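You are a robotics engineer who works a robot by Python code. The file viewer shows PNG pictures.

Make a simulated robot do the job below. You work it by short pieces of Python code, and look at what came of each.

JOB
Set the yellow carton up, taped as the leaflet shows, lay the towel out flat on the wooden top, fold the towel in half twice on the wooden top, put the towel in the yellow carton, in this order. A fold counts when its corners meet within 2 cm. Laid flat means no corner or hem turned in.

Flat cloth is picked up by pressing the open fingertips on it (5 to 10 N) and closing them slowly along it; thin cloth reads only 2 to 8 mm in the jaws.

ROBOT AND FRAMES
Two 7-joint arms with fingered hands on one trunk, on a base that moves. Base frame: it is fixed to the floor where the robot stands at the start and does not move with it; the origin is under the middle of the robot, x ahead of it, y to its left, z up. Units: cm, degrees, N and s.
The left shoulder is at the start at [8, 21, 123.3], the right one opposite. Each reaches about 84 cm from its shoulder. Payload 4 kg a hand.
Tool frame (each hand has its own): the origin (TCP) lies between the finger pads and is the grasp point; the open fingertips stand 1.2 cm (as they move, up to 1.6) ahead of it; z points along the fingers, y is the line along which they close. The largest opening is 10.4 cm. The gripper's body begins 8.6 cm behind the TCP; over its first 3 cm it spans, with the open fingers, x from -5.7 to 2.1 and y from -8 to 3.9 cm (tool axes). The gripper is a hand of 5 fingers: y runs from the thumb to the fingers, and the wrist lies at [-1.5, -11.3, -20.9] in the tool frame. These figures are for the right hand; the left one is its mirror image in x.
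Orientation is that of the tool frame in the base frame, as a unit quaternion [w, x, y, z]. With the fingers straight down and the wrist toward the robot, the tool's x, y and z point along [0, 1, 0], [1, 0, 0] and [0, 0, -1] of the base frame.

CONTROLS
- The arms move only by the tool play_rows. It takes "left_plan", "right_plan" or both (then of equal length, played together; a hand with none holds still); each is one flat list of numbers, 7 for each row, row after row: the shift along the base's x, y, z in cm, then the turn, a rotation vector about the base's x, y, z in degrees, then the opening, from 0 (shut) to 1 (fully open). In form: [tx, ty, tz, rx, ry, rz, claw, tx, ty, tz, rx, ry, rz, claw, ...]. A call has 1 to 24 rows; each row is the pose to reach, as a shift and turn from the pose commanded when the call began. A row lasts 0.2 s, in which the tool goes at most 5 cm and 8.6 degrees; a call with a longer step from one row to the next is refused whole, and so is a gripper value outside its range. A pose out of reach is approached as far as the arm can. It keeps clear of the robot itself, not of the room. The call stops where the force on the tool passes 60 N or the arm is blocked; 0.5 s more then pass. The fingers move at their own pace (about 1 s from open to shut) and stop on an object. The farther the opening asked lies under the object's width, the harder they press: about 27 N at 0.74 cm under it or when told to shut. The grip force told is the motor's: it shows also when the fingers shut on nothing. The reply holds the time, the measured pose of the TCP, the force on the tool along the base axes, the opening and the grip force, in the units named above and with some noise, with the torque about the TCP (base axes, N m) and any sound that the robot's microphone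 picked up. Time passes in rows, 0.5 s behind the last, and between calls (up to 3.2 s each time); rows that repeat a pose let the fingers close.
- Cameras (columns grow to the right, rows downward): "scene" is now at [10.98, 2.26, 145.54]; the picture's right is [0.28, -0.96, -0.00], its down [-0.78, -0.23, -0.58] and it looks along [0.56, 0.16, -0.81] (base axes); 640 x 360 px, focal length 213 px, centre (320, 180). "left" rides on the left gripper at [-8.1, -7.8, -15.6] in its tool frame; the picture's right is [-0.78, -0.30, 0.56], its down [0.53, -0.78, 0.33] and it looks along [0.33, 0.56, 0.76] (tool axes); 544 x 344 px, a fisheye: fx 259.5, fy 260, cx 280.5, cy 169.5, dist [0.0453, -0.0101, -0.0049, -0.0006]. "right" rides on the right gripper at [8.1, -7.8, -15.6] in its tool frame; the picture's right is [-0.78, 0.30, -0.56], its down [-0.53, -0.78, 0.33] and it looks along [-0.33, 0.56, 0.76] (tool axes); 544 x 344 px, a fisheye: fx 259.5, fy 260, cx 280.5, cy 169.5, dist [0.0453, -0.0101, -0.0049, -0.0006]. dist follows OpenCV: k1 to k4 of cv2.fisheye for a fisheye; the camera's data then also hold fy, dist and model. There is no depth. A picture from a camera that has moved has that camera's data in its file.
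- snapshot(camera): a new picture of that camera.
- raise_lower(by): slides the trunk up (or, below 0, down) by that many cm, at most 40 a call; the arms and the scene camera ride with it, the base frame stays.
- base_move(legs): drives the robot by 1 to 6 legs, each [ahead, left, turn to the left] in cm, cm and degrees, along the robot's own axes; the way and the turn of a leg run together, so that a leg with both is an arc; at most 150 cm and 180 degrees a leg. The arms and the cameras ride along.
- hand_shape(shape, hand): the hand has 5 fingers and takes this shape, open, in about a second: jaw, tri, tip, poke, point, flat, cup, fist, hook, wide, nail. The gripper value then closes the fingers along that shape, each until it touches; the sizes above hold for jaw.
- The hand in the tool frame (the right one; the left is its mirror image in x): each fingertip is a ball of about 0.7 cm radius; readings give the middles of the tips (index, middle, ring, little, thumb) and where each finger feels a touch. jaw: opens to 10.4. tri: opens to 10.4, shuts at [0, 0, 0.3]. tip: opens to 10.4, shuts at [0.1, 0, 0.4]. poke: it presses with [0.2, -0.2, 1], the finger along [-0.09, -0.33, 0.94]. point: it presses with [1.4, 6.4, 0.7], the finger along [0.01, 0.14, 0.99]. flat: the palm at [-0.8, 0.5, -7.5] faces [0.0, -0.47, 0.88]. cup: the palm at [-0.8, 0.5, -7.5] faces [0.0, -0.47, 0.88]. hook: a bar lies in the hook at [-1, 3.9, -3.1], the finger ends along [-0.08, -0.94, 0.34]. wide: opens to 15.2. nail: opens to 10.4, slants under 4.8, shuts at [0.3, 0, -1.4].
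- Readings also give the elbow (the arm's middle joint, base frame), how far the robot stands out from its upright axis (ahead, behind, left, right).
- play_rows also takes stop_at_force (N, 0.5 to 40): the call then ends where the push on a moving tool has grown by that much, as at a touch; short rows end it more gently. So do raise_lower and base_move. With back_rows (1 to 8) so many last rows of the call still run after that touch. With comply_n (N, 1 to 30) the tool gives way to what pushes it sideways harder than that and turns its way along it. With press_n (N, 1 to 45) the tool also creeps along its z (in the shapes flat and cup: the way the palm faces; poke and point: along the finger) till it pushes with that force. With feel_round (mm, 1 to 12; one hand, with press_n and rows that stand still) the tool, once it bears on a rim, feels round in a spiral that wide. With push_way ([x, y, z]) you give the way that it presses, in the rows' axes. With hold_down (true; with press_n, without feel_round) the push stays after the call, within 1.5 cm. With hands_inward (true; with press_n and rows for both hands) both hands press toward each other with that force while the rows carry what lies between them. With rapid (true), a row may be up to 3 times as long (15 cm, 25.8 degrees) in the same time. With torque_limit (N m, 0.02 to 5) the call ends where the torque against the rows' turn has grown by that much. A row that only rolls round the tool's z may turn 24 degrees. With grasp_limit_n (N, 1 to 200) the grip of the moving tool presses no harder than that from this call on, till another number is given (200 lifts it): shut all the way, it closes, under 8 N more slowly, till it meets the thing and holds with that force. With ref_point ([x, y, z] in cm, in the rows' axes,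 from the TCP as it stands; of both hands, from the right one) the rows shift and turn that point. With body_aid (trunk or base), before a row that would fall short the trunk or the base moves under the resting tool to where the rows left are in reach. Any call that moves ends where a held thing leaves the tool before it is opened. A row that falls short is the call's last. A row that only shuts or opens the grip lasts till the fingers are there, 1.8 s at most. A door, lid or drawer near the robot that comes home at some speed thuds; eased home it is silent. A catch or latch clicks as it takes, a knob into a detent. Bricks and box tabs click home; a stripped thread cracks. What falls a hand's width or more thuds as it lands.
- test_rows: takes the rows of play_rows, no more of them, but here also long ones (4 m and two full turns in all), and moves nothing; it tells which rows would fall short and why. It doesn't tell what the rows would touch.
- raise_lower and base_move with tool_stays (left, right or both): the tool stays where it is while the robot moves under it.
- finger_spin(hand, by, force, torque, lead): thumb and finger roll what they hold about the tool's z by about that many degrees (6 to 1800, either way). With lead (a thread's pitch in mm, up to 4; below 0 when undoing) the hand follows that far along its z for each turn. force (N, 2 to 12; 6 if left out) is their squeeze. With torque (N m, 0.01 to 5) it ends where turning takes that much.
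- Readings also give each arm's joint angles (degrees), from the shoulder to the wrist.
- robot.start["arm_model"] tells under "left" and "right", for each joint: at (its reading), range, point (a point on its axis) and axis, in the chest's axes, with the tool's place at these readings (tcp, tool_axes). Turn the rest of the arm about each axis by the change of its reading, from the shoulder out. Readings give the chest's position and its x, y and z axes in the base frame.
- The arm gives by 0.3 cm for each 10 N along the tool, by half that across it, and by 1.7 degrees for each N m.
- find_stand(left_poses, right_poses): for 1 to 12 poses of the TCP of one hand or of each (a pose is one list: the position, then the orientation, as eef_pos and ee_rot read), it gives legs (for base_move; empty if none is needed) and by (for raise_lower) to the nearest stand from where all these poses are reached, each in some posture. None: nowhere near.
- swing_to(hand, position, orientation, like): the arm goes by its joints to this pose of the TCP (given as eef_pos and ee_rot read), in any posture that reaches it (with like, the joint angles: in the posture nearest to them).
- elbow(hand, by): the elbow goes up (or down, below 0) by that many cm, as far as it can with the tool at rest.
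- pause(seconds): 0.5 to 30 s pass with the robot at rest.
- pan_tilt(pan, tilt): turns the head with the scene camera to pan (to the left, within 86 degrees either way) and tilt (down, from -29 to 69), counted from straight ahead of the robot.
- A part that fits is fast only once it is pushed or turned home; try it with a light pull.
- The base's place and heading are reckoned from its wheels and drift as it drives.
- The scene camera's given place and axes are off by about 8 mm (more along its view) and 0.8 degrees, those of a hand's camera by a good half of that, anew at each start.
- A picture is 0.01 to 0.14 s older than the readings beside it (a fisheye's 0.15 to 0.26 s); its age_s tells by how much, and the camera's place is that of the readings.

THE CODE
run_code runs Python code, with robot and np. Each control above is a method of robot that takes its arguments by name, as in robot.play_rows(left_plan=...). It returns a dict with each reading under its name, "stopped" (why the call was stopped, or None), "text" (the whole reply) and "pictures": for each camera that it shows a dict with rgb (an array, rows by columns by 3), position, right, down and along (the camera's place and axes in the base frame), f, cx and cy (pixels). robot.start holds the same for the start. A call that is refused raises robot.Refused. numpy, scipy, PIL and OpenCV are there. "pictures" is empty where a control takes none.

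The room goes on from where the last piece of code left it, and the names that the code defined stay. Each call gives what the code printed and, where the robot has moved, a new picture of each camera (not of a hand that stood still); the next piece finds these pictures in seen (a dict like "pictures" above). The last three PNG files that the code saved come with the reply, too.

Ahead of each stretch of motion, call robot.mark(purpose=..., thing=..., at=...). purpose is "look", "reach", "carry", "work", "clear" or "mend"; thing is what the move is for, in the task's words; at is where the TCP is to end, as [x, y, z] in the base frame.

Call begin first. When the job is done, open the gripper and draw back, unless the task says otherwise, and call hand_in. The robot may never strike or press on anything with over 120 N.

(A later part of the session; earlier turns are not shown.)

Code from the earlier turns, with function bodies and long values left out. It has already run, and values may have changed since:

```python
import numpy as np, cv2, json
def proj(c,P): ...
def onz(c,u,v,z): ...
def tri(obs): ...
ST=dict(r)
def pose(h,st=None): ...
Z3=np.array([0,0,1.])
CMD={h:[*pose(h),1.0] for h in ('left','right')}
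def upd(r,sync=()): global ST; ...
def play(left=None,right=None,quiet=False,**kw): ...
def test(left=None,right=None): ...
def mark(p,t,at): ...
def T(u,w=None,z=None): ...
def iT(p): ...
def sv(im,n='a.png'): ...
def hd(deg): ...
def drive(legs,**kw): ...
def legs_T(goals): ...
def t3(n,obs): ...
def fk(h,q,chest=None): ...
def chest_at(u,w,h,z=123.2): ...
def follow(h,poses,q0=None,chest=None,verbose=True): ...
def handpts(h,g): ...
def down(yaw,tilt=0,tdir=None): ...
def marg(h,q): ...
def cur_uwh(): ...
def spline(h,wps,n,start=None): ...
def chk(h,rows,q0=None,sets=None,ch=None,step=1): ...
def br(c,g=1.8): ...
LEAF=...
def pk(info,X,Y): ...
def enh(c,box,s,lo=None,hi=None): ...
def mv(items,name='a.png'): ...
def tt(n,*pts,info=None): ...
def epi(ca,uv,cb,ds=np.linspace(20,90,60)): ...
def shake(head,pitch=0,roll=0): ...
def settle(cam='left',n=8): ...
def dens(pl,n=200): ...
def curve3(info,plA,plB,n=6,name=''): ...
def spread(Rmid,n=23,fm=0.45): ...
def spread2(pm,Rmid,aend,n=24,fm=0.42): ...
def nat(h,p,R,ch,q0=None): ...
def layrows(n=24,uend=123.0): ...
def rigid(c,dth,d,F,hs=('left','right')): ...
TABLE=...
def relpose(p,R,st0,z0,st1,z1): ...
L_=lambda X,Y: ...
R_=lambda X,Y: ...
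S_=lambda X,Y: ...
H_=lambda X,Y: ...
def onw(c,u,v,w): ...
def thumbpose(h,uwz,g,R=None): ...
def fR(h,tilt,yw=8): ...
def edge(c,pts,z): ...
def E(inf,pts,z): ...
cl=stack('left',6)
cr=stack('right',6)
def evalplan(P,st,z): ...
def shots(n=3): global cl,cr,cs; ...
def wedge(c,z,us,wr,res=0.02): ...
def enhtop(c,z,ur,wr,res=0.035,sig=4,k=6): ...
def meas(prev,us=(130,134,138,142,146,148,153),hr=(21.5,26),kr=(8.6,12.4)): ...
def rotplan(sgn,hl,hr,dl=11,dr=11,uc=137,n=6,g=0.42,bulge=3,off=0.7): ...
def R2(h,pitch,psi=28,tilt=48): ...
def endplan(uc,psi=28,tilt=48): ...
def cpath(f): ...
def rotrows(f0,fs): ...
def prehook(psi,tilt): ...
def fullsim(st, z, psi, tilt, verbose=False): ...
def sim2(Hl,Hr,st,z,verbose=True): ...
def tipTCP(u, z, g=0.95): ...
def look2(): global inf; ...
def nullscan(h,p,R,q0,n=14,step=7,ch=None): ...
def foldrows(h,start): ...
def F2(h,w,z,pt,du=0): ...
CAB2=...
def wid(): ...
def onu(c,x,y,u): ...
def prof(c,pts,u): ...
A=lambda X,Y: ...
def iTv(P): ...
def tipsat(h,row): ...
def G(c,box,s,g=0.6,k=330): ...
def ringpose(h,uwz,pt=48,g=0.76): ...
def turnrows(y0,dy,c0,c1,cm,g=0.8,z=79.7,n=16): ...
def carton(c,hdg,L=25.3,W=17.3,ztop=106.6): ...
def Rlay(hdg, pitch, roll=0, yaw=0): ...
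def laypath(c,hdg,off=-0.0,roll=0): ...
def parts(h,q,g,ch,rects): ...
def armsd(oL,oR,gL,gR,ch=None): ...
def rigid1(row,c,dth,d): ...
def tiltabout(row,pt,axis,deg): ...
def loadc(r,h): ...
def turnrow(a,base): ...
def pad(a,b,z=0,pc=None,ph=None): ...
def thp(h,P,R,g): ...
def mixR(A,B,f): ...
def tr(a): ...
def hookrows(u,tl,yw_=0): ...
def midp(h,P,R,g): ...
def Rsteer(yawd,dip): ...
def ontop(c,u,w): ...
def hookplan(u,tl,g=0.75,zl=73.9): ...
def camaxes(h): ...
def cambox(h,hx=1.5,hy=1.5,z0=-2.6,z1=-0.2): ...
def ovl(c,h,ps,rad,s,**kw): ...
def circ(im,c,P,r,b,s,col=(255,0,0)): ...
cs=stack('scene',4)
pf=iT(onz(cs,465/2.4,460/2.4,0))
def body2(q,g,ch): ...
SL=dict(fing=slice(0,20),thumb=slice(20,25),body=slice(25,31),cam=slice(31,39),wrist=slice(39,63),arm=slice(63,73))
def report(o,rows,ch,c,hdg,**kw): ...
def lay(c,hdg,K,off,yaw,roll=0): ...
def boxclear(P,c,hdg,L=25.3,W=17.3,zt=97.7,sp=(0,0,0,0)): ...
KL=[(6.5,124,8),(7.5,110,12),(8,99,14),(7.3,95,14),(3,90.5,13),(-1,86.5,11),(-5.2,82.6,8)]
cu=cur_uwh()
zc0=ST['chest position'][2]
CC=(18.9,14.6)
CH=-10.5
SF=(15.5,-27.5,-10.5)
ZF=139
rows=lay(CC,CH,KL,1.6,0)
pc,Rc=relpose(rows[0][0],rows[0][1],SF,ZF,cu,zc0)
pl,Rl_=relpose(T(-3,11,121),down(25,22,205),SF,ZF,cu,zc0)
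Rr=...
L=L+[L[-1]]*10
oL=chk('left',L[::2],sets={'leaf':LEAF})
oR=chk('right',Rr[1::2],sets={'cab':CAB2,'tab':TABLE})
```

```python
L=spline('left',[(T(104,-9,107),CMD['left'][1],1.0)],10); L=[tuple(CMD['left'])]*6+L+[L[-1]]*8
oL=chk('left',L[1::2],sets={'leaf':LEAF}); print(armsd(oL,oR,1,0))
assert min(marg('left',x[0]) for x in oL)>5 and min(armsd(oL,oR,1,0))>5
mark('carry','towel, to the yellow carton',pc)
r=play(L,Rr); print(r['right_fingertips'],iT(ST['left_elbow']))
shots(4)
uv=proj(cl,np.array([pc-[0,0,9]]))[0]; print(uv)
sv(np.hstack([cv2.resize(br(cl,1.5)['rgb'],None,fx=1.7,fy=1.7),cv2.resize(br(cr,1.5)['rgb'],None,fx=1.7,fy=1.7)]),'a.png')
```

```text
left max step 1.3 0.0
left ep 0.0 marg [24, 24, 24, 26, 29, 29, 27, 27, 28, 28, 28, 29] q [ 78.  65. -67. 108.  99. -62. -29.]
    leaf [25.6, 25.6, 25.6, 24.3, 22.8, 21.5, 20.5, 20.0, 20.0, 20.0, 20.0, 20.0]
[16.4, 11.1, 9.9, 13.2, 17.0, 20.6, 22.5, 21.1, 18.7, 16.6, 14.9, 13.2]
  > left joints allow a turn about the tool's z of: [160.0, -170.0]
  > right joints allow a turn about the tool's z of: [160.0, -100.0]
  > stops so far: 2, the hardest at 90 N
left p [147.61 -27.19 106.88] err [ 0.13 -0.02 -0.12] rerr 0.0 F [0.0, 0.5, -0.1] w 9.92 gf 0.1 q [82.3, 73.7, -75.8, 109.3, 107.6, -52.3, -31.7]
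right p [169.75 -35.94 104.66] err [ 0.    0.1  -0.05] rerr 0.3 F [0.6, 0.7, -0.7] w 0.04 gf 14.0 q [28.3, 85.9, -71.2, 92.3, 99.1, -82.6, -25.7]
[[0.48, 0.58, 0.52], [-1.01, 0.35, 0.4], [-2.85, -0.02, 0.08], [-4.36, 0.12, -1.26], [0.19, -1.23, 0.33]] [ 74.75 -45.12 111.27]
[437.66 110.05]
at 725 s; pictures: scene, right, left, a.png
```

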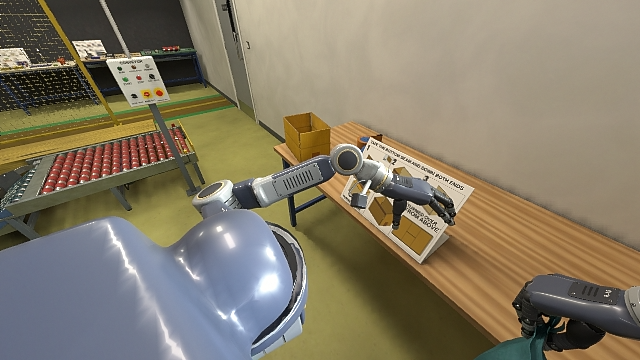

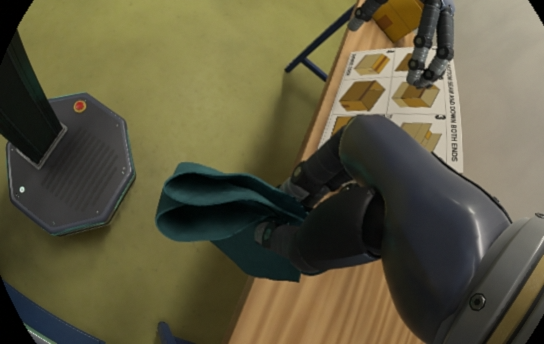

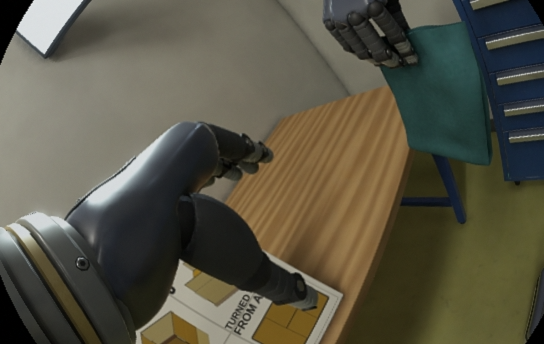

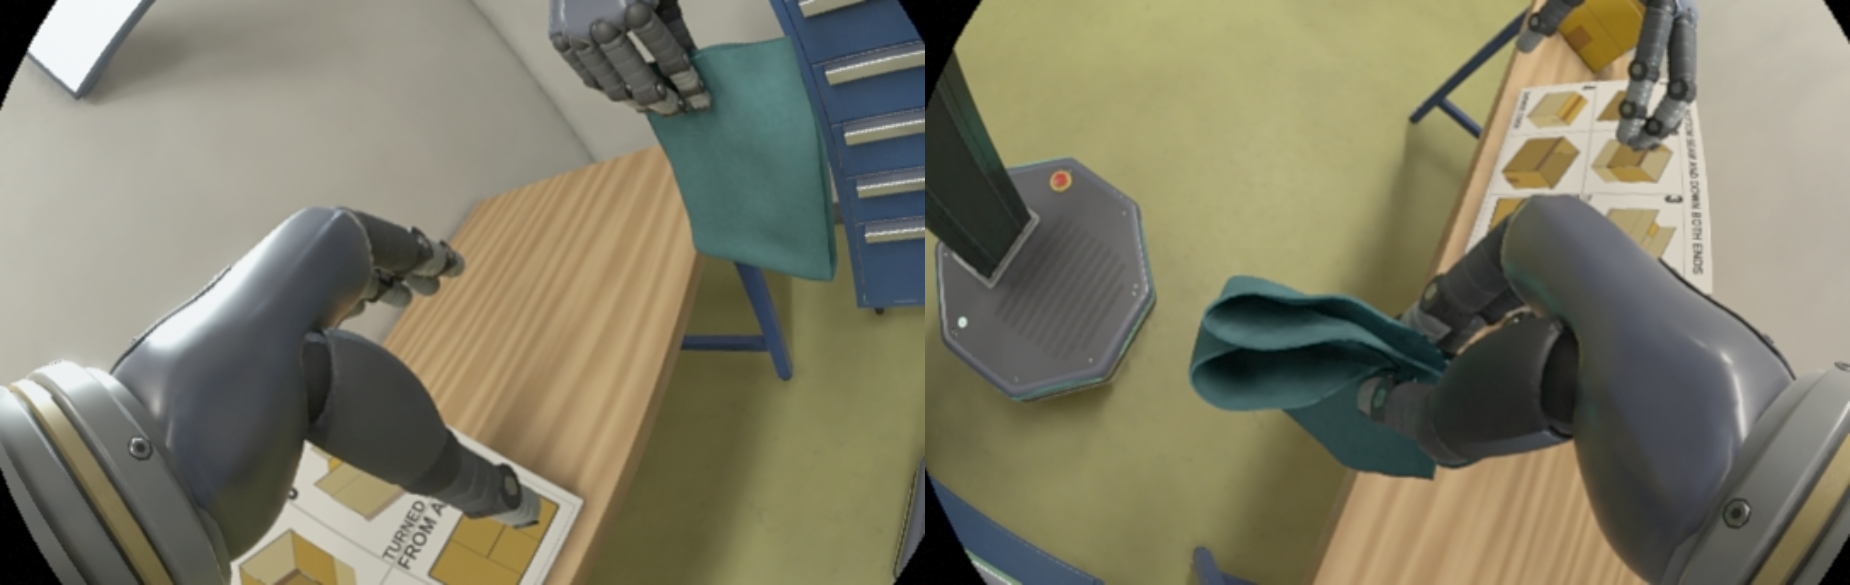

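```python
mark('carry','towel, to the yellow carton',rows[0][0])
r=robot.raise_lower(by=19.3); upd(r,('left','right')); print(r['stopped'],r['chest position'])
r=robot.pan_tilt(pan=0,tilt=62); upd(r)
lg=legs_T([SF]); print(lg)
r=drive(lg)
print(cur_uwh(),iT(CMD['right'][0]),iT(CMD['left'][0]),r['right_gripper_width'])
shots(5)
sv(cv2.resize(br(cs,1.3)['rgb'],None,fx=2.4,fy=2.4,interpolation=cv2.INTER_CUBIC),'a.png')
sv(np.hstack([cv2.resize(br(cl,1.5)['rgb'],None,fx=1.7,fy=1.7),cv2.resize(br(cr,1.5)['rgb'],None,fx=1.7,fy=1.7)]),'b.png')
```

```text
None [157.55, -77.45, 139.07]
[[17.451559825427147, 111.1725504454597, -8.69999999999998]]
  > stops so far: 2, the hardest at 90 N
None [56.27, -27.78, 68.3] [ 14.78 -27.94   0.  ]
[ 14.78 -27.94 -10.1 ] [ 24.95  14.71 124.03] [  2.24  22.46 126.13] 0.04
at 736 s; pictures: scene, right, left, a.png, b.png
```

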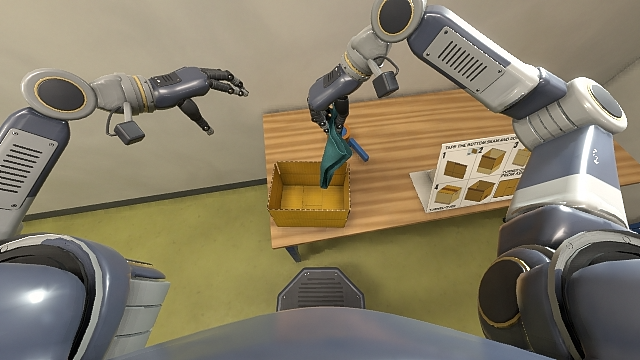

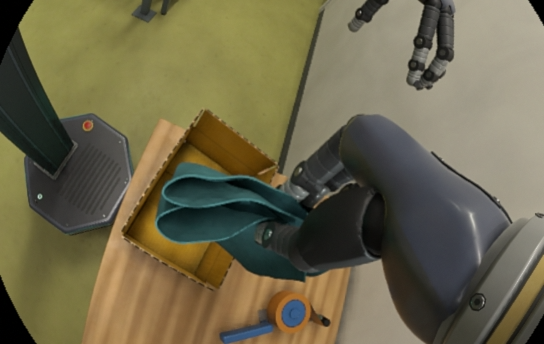

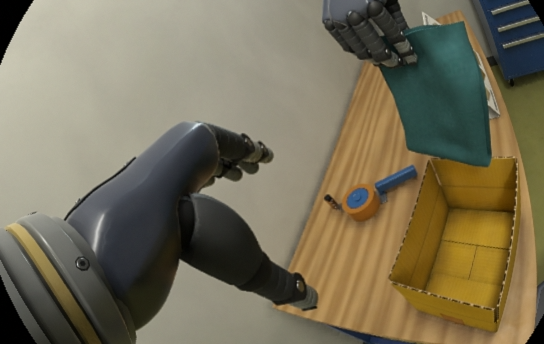

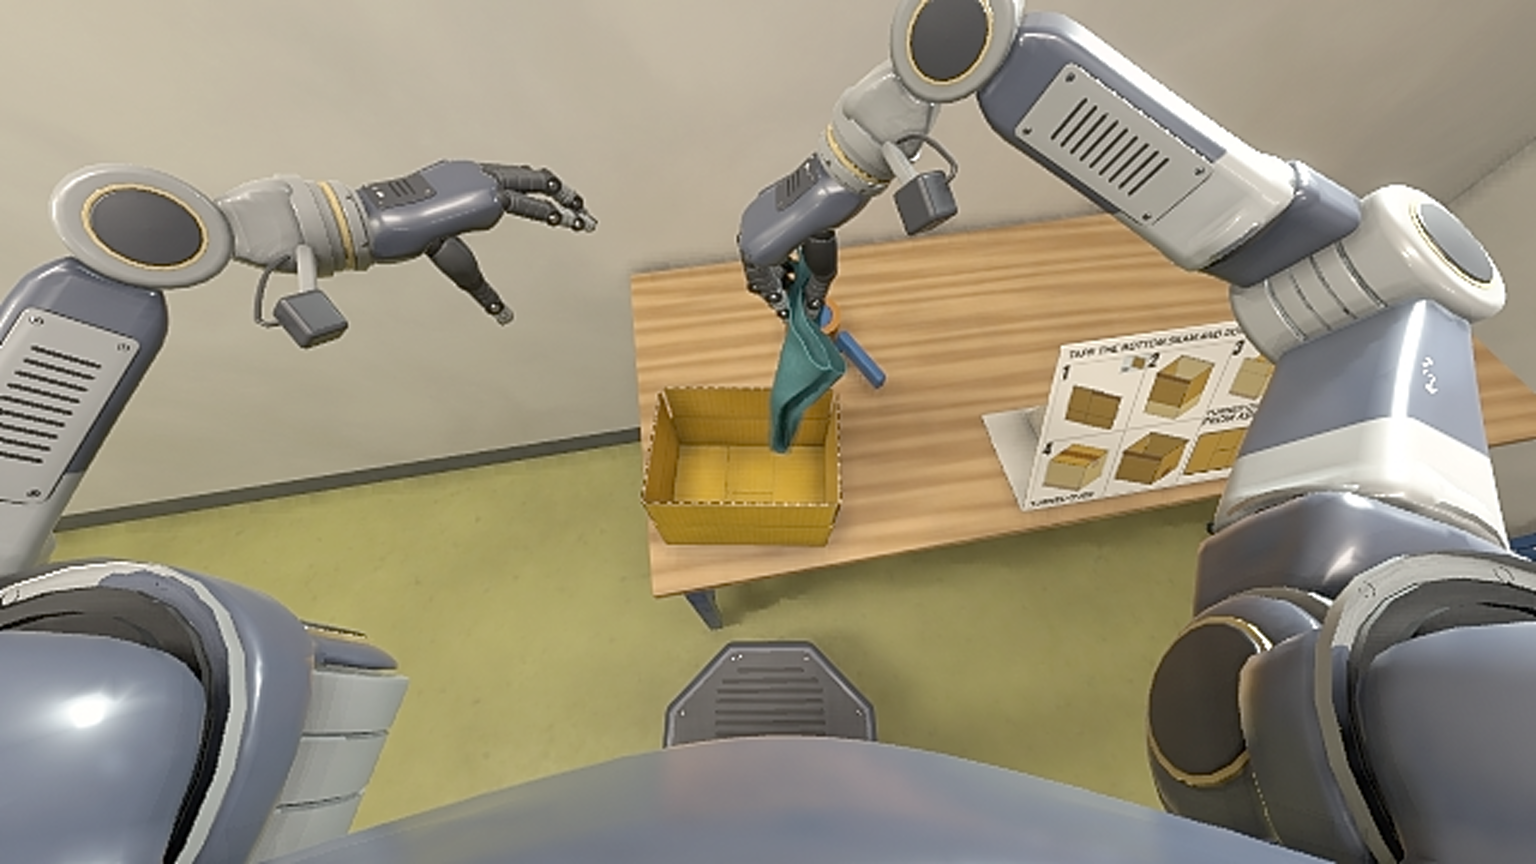

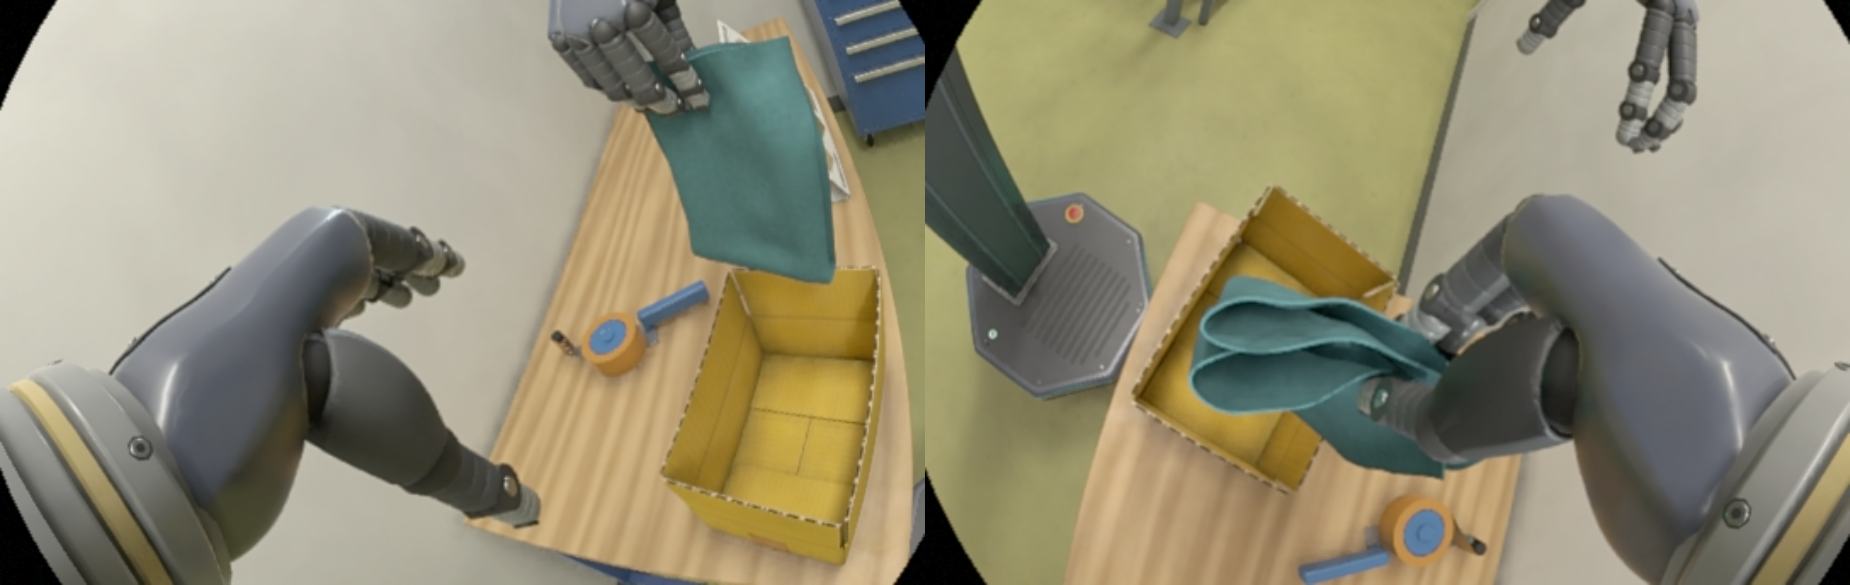

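```python
bx=[(cs,(258,110,362,235),7),(cl,(380,100,530,340),4),(cr,(112,100,312,300),3)]
info=[];x=0;ims=[]
for c,b,s in bx:
    im=G(c,b,s,0.8,340); ims.append(im); info.append((c,b,s,x)); x+=im.shape[1]
H=max(i.shape[0] for i in ims); sv(np.hstack([np.pad(i,((0,H-i.shape[0]),(0,0),(0,0))) for i in ims]),'a.png')
```

```text
at 736 s; pictures: a.png
```

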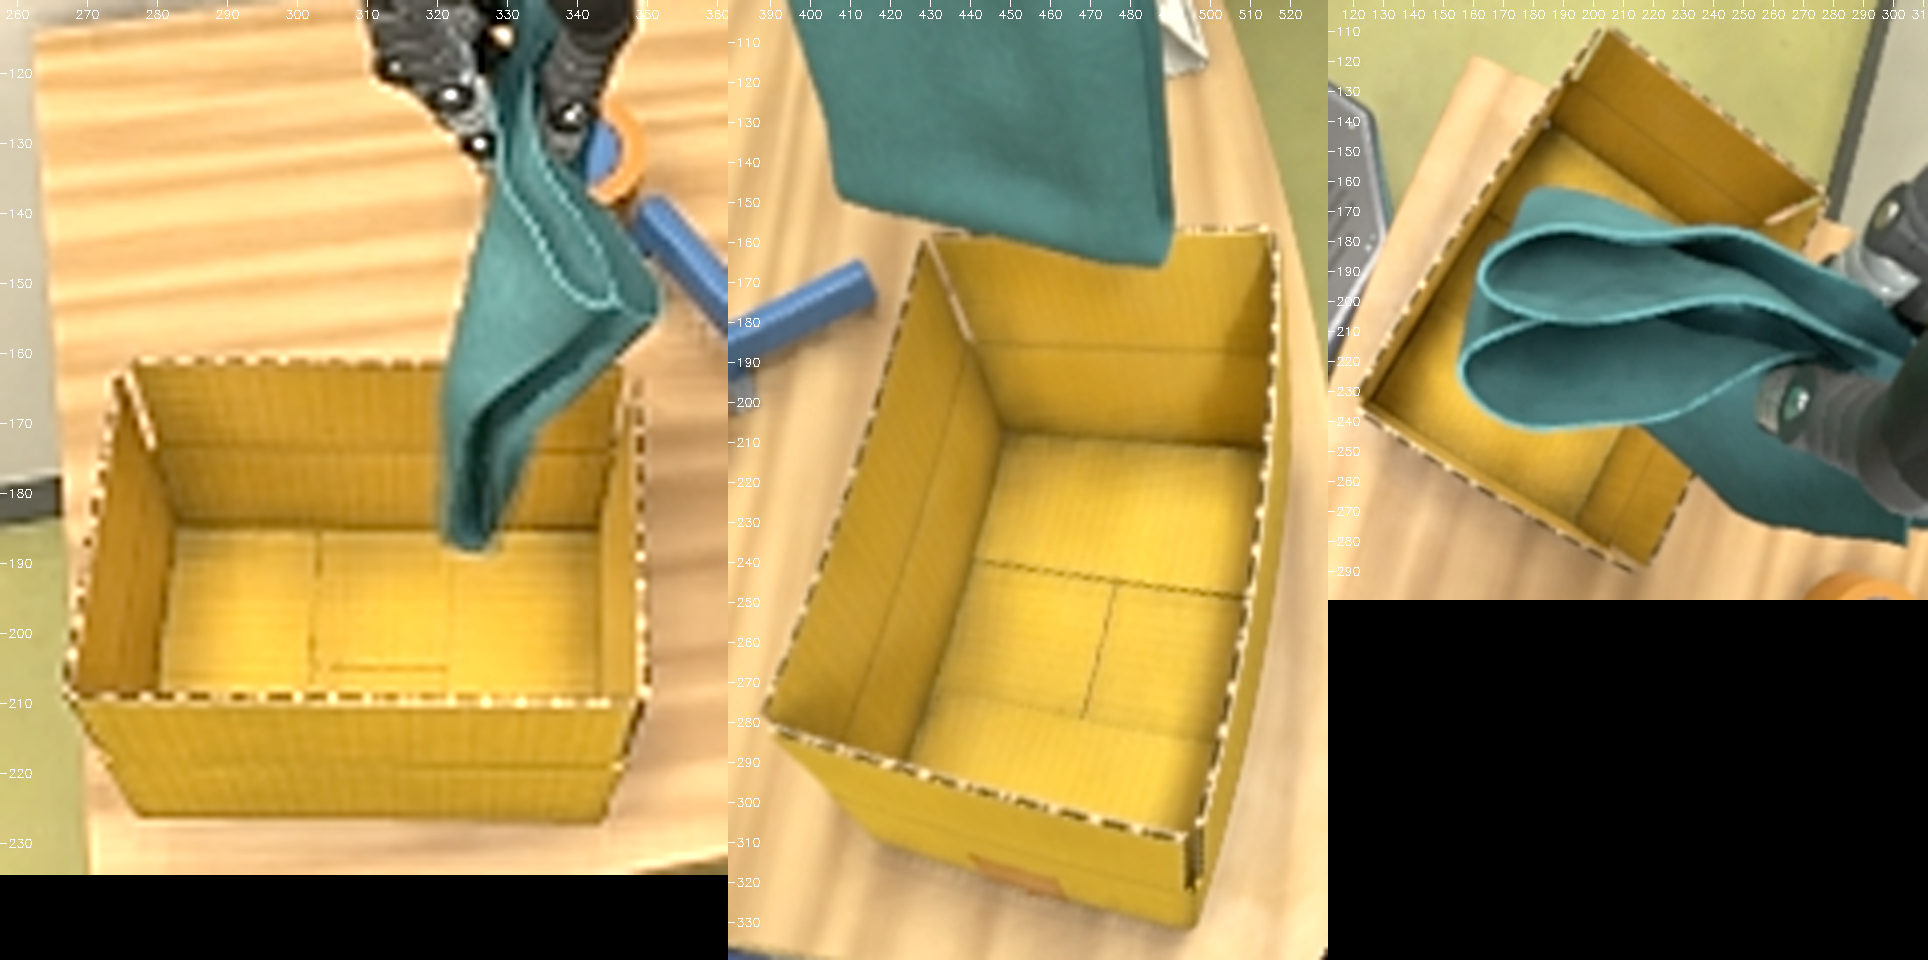

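```python
Q={}
for nm,pts in dict(NL=[(66,695),(1200,838),(1604,26)],NR=[(648,704),(1274,228),(1362,408)],FR=[(636,364),(928,235),(1642,572)],FL=[(120,361),(764,724),(1826,196)]).items():
    Q[nm]=t3(nm,[pk(info,*p) for p in pts]); print('    z97.7',E(info,pts,97.7))
t3('floor FR',[pk(info,599,530),pk(info,1003,432),pk(info,1577,516)])
t3('pad low near',[pk(info,470,551),pk(info,1165,266)])
pn=iT(tri([pk(info,470,551),pk(info,1165,266)])[0])
print('pad low far (plane)',[iTv(onu(*pk(info,842,200),u)).round(1).tolist() for u in (pn[0]+1,pn[0]+2.5,pn[0]+4)])
t3('ear top leaf',[pk(info,605,305),(cl,464,23),pk(info,1482,268)])
t3('ear low leaf',[pk(info,655,322),pk(info,1462,370)])
C=np.mean([Q[k] for k in Q],0); e=(Q['NR']+Q['FR']-Q['NL']-Q['FL'])/2; n=(Q['FL']+Q['FR']-Q['NL']-Q['NR'])/2
CC=C[:2]; CH=float(np.degrees(np.arctan2(e[1],e[0]))); print(C,CH,np.linalg.norm(e),np.linalg.norm(n),np.degrees(np.arctan2(n[1],n[0]))-90)
def sn(X): X=np.asarray(X); return np.array([(X[:2]-CC)@hd(CH)[:2],(X[:2]-CC)@hd(CH+90)[:2],X[2]]).round(1)
print('TCP',sn(iT(pose('right')[0])),'pad low near',sn(pn),[sn(iTv(onu(*pk(info,842,200),u))).tolist() for u in (pn[0]+1,pn[0]+2.5,pn[0]+4)])
```

```text
NL [ 4.31  9.09 97.57] [0.1, 0.03, 0.12]
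    z97.7 [[4.3, 9.1], [4.3, 9.1], [4.5, 9.0]]
NR [29.99  4.24 97.21] [0.25, 0.16, 0.21]
    z97.7 [[29.9, 3.8], [29.7, 4.4], [29.8, 4.4]]
FR [33.79 21.44 97.68] [0.11, 0.18, 0.26]
    z97.7 [[33.9, 21.5], [33.8, 21.6], [33.7, 21.2]]
FL [ 8.27 26.61 97.53] [0.15, 0.08, 0.22]
    z97.7 [[8.2, 26.7], [8.2, 26.6], [8.5, 26.3]]
floor FR [33.26 21.46 79.76] [0.33, 0.39, 0.35]
pad low near [ 22.85   9.53 104.63] [0.04, 0.04]
pad low far (plane) [[23.8, 20.8, 110.5], [25.3, 21.4, 109.1], [26.8, 22.1, 107.8]]
ear top leaf [ 25.94   7.04 124.86] [0.2, 0.22, 0.26]
ear low leaf [ 27.73   7.15 123.44] [0.15, 0.15]
[19.09 15.34 97.5 ] -11.080535263370813 26.085847170957624 17.793724803120156 -12.611790708308448
TCP [  5.9   0.5 124. ] pad low near [  4.8  -5.  104.6] [[3.6, 6.3, 110.5], [5.0, 7.2, 109.1], [6.3, 8.1, 107.8]]
at 736 s; pictures: none, as the robot has not moved
```

```python
print('pad low far',sn(t3('far',[(cl,*pk(info,842,200)[1:]),pk(info,1906,545)])))
CH=-11.4
def lp(s,n_,z,pitch,g=0,yaw=0,roll=0): return (T(np.array([*CC,0])+hd(CH)*s+hd(CH+90)*n_+Z3*z),Rlay(CH,pitch,roll,yaw),g)
D1=[lp(*k) for k in [(6.0,0.4,123,8.5),(6.4,0.2,120.5,9.5),(7.0,0,117,11),(7.7,-0.1,113.3,12),(8.4,-0.2,109.6,13),(9.0,-0.4,106.2,14),(9.6,-0.6,103.4,14),(10.0,-0.7,101.3,14),(10.2,-0.8,100,14),(10.25,-0.8,99.5,14)]]
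D2=[lp(*k) for k in [(10.2,-0.6,98.5,12),(9.7,0.3,97.6,9),(8.6,1.2,96.5,7),(6.8,1.6,94.9,6),(4.7,1.7,92.9,6),(2.6,1.7,90.9,6)]]
D3=[lp(*k) for k in [(0.5,1.7,88.8,6),(-1.5,1.8,86.8,6),(-3.3,1.8,84.9,6),(-4.7,1.9,83.4,6),(-5.4,1.9,82.7,6)]]
al=D1+D2+D3
o=follow('right',[r_[:2] for r_ in al],verbose=False)
d,m=report(o,al,None,CC,CH,L=25.7,W=17.4); print([round(marg('right',x[0])) for x in o],m,d)
print(armsd([[ST['left_joint angles']]]*len(o),o,1,0))
t=test(None,al)
```

```text
far [ 27.96  24.98 109.48] [3.51, 3.51]
pad low far [  6.9  11.2 109.5]
[34, 35, 38, 40, 43, 45, 48, 49, 50, 50, 51, 52, 54, 56, 57, 59, 59, 52, 45, 38, 35] [1.4 1.1 1.  2.1] {'fing': [6.6, 2.5, 1.2, 2.1], 'thumb': [7.2, 1.1, 4.8, 7.4], 'body': [8.0, 6.4, 1.0, 2.9], 'cam': [1.4, 8.2, 13.5, 12.5], 'wrist': [10.3, 6.9, 4.2, 13.6], 'arm': [9.1, 7.3, 7.7, 17.2]}
[13.2, 13.3, 14.1, 15.9, 18.0, 19.8, 21.8, 23.3, 24.2, 24.5, 25.4, 25.9, 25.9, 25.4, 24.3, 23.5, 23.0, 22.7, 22.9, 23.1, 23.2]
every row is in reach
right fingertips at the last pose, as now bent (base frame): [[64.2, 17.4, 82.1], [65.1, 18.7, 82.2], [66.0, 20.2, 82.6], [66.3, 21.7, 83.8], [66.0, 17.0, 82.4]]
at 736 s; pictures: scene
```

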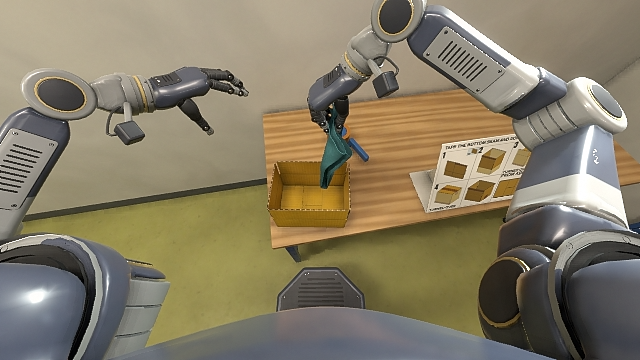

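```python
fc=sn(t3('far',[pk(info,842,200),pk(info,443,385)])); print(fc)
assert fc[1]<8.3
mark('carry','towel, into the yellow carton',D3[-1][0])
r=play(None,D1)
shots(4)
def view(name='a.png'):
    global info
    bx=[(cs,(258,130,372,235),6),(cl,(380,130,530,340),4),(cr,(60,60,400,344),2.6)]
    info=[];x=0;ims=[]
    for c,b,s in bx:
        im=G(c,b,s,0.8,340); ims.append(im); info.append((c,b,s,x)); x+=im.shape[1]
    H=max(i.shape[0] for i in ims); sv(np.hstack([np.pad(i,((0,H-i.shape[0]),(0,0),(0,0))) for i in ims]),name)
view()
```

```text
far [ 23.3   18.34 109.14] [2.86, 2.86]
[  3.5   3.8 109.1]
  > right joints allow a turn about the tool's z of: [120.0, -150.0]
  > stops so far: 2, the hardest at 90 N
right p [78.18  9.14 99.52] err [-0.14  0.13  0.02] rerr 0.2 F [0.6, -0.1, -0.3] w 0.04 gf 14.4 q [36.8, 63.3, -98.3, 89.7, 76.8, -63.2, -36.2]
at 739 s; pictures: scene, right
```

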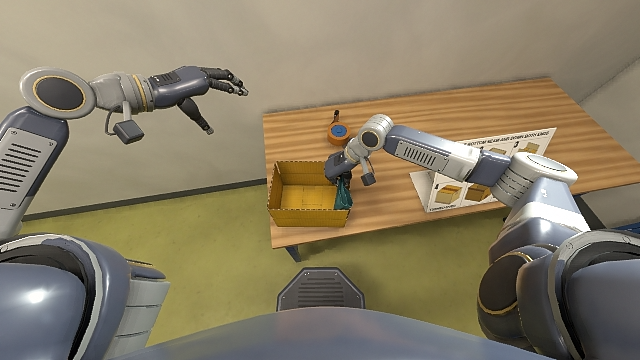

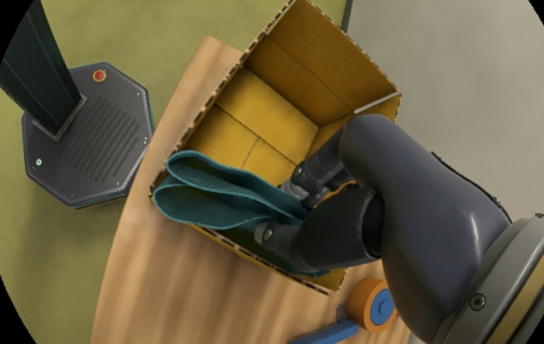

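```python
shots(4)
sv(np.hstack([G(cl,(380,120,530,340),4,0.8,360),G(cs,(300,140,380,228),10,0.8,360)]),'v1.png')
```

```text
at 739 s; pictures: v1.png
```

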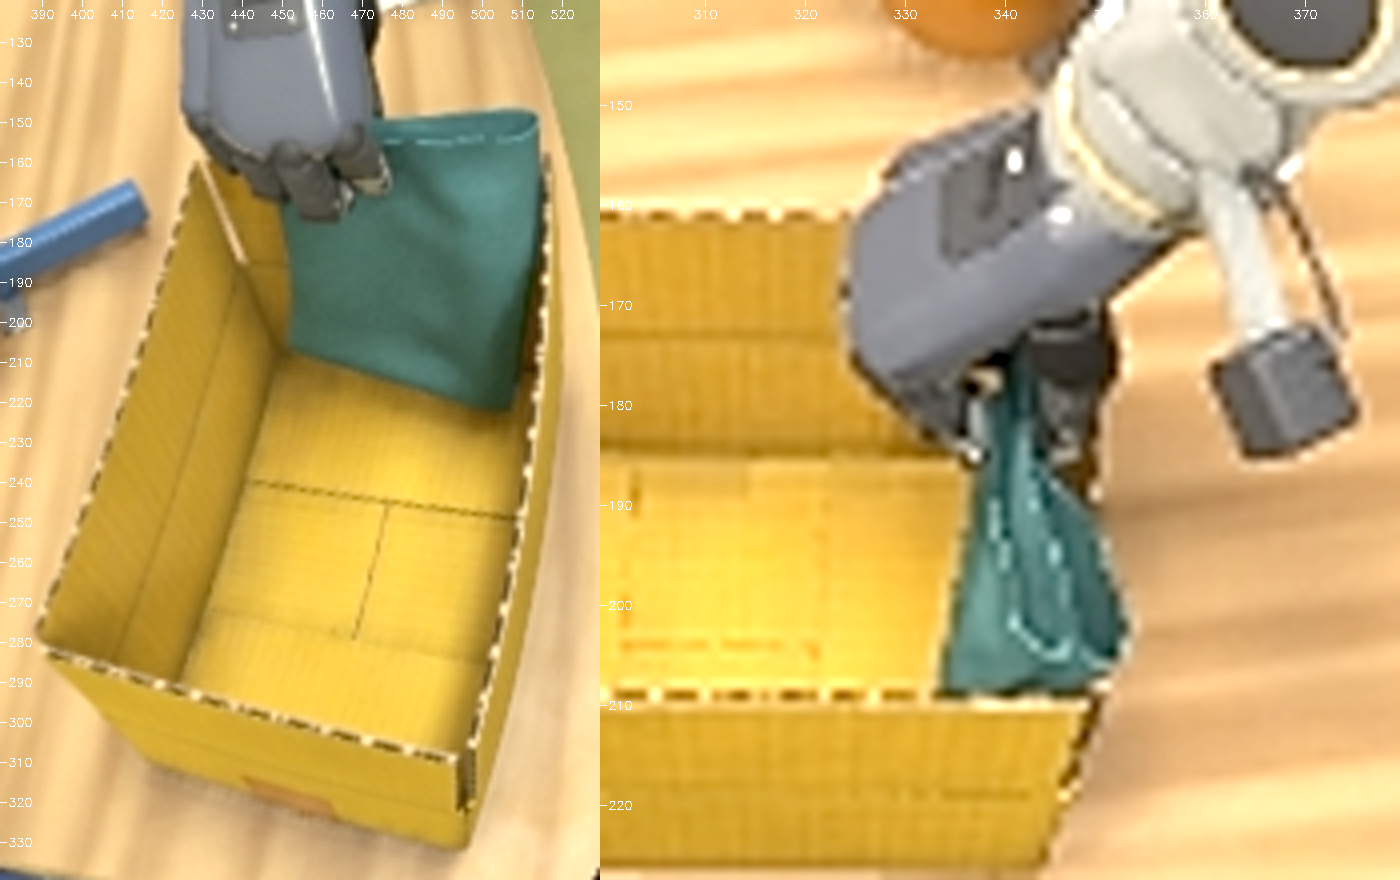

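```python
for z in (79.0,80.0,81.0): print('near',sn(iT(onz(cl,506,222,z))))
for z in (82.5,83.8,85.0): print('far',sn(iT(onz(cl,452,206.5,z))))
for z in (78.6,79.0): print('floor corners',[sn(iT(onz(cl,*p,z))).tolist() for p in ((448.5,207.5),(513,212))],[sn(iT(onz(cs,*p,z))).tolist() for p in ((282.5,185),(343,185.5))])
print(sn(iT(pose('right')[0])))
```

```text
near [10.2 -5.8 79. ]
near [ 9.6 -5.9 80. ]
near [ 9. -6. 81.]
far [11.4  7.3 82.5]
far [10.6  6.9 83.8]
far [ 9.8  6.5 85. ]
floor corners [[13.4, 9.6, 78.6], [13.0, -7.2, 78.6]] [[-13.2, 9.0, 78.6], [13.1, 9.0, 78.6]]
floor corners [[13.2, 9.4, 79.0], [12.8, -7.2, 79.0]] [[-13.1, 8.8, 79.0], [13.0, 8.8, 79.0]]
[10.1 -0.7 99.5]
at 739 s; pictures: none, as the robot has not moved
```

```python
D2=[lp(*k) for k in [(10.4,-0.6,98.6,13),(10.2,0.3,97.6,10),(9.1,1.1,96.5,7),(7.3,1.5,94.9,6),(5.2,1.7,92.9,6),(3.3,1.7,91.1,6),(2.4,1.7,90.2,6)]]
r=play(None,D2)
shots(4)
sv(np.hstack([G(cl,(380,120,530,340),4,0.8,360),G(cs,(280,140,360,228),10,0.8,360)]),'v1.png')
sv(G(cr,(60,60,400,344),3,0.7,400),'v2.png')
```

```text
> right joints allow a turn about the tool's z of: [190.0, -70.0]
  > stops so far: 2, the hardest at 90 N
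right p [72.08 14.3  90.32] err [ 0.01 -0.08  0.12] rerr 0.4 F [-0.2, -0.2, -0.3] w 0.04 gf 14.3 q [22.3, 51.6, -95.1, 66.5, 79.3, -48.8, -49.4]
at 741 s; pictures: scene, right, v1.png, v2.png
```

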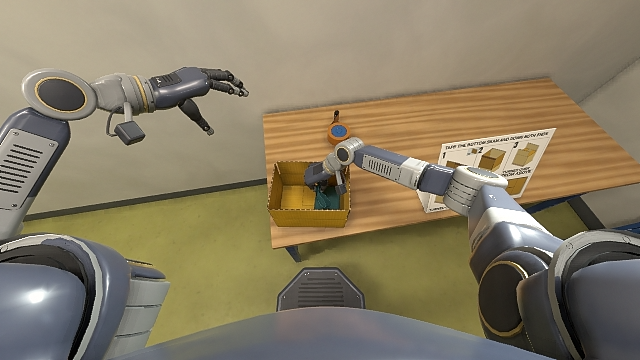

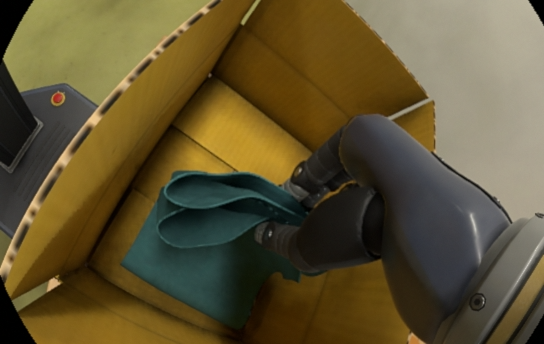

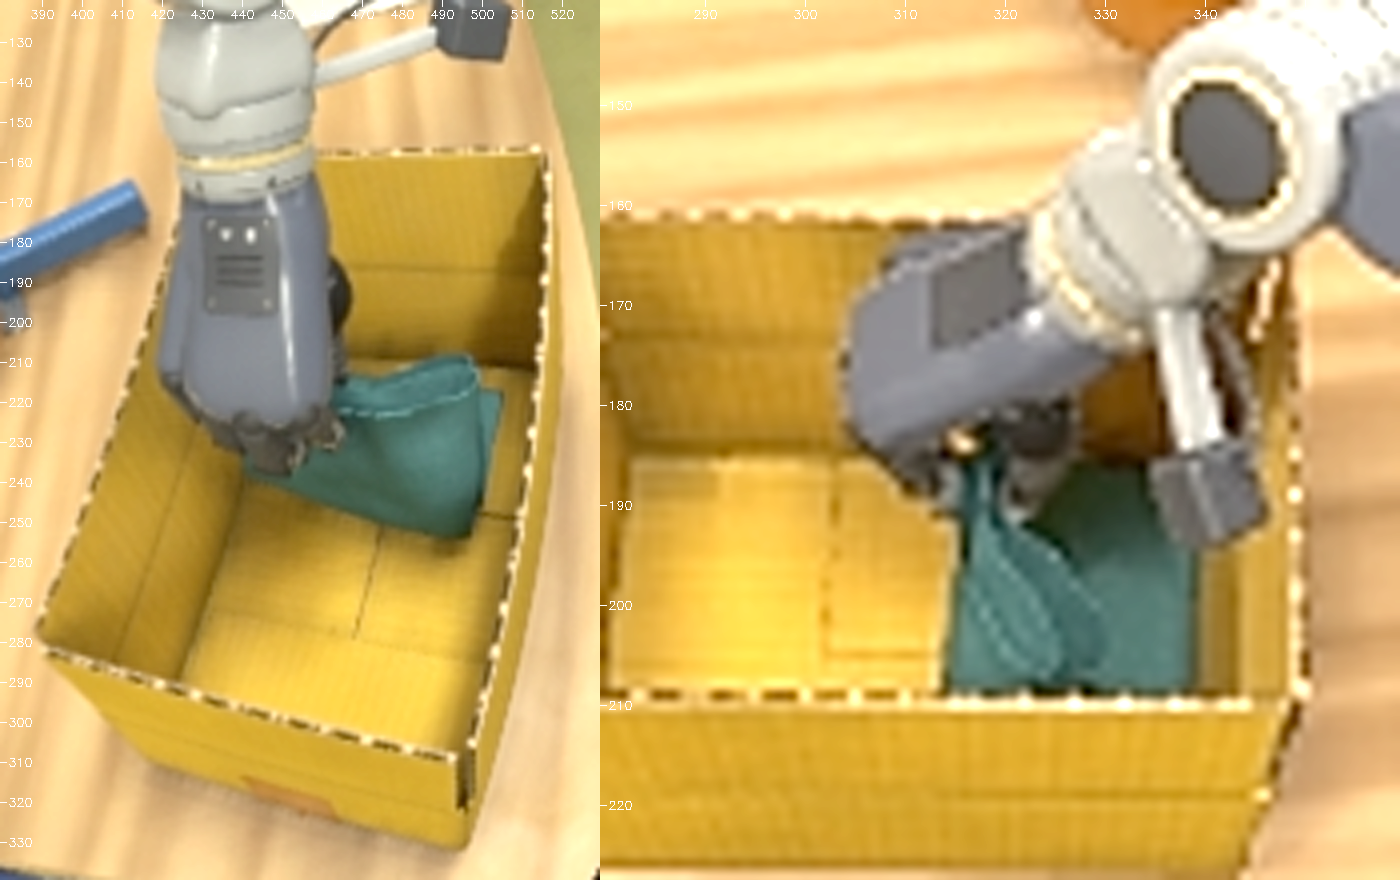

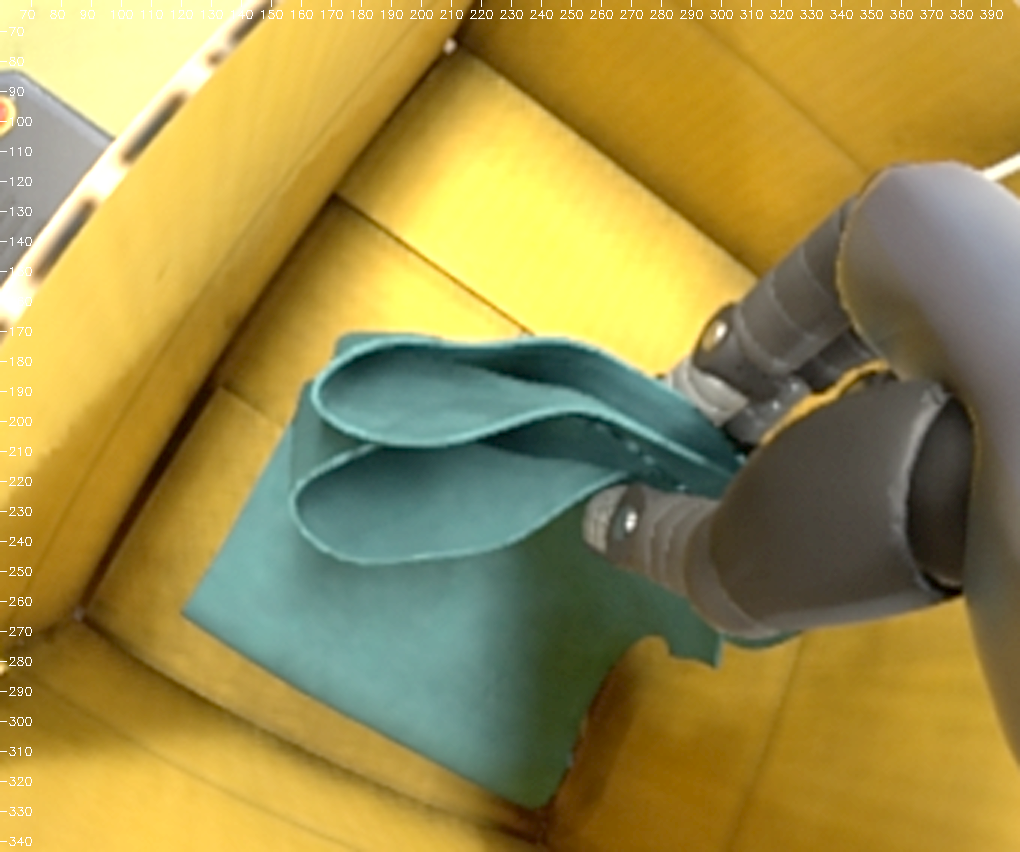

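```python
print([sn(iT(onz(cr,*p,79.4))).tolist() for p in ((120.5,263.5),(240,329))],[sn(iT(onz(cr,*p,78.8))).tolist() for p in ((86,265),(240,341),(210,77))])
D3=[lp(*k) for k in [(1.6,1.7,89.4,6.5),(0.0,1.7,87.9,8),(-1.8,1.7,86.1,10),(-3.4,1.7,84.5,12),(-4.5,1.7,83.4,13.5),(-5.0,1.7,82.9,14)]]
o=follow('right',[r_[:2] for r_ in D3],verbose=False)
d,m=report(o,D3,None,CC,CH,L=25.7,W=17.4); print(m,d)
assert m.min()>0.8
r=play(None,D3)
shots(4)
sv(np.hstack([G(cl,(380,120,530,340),4,0.8,360),G(cs,(262,140,355,228),10,0.8,360)]),'v1.png')
sv(G(cr,(40,60,400,344),3,0.7,400),'v2.png')
```

```text
[[10.7, -6.0, 79.4], [11.9, 8.1, 79.4]] [[12.6, -8.9, 78.8], [13.3, 9.0, 78.8], [-12.9, -8.7, 78.8]]
[2.1 5.7 1.2 1.3] {'fing': [8.5, 11.2, 1.4, 1.3], 'thumb': [8.4, 5.7, 5.0, 7.8], 'body': [8.0, 6.1, 1.2, 2.1], 'cam': [2.1, 8.2, 13.9, 10.7], 'wrist': [10.4, 8.6, 5.5, 11.8], 'arm': [10.5, 9.5, 8.7, 15.5]}
  > right joints allow a turn about the tool's z of: [10.0, -20.0]
  > stops so far: 2, the hardest at 90 N
right p [65.21 17.15 82.93] err [-0.05 -0.12  0.03] rerr 0.2 F [0.2, -0.3, 0.0] w 0.04 gf 13.8 q [-7.8, 50.5, -88.7, 37.7, 82.6, -43.1, -49.1]
at 743 s; pictures: scene, right, v1.png, v2.png
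```

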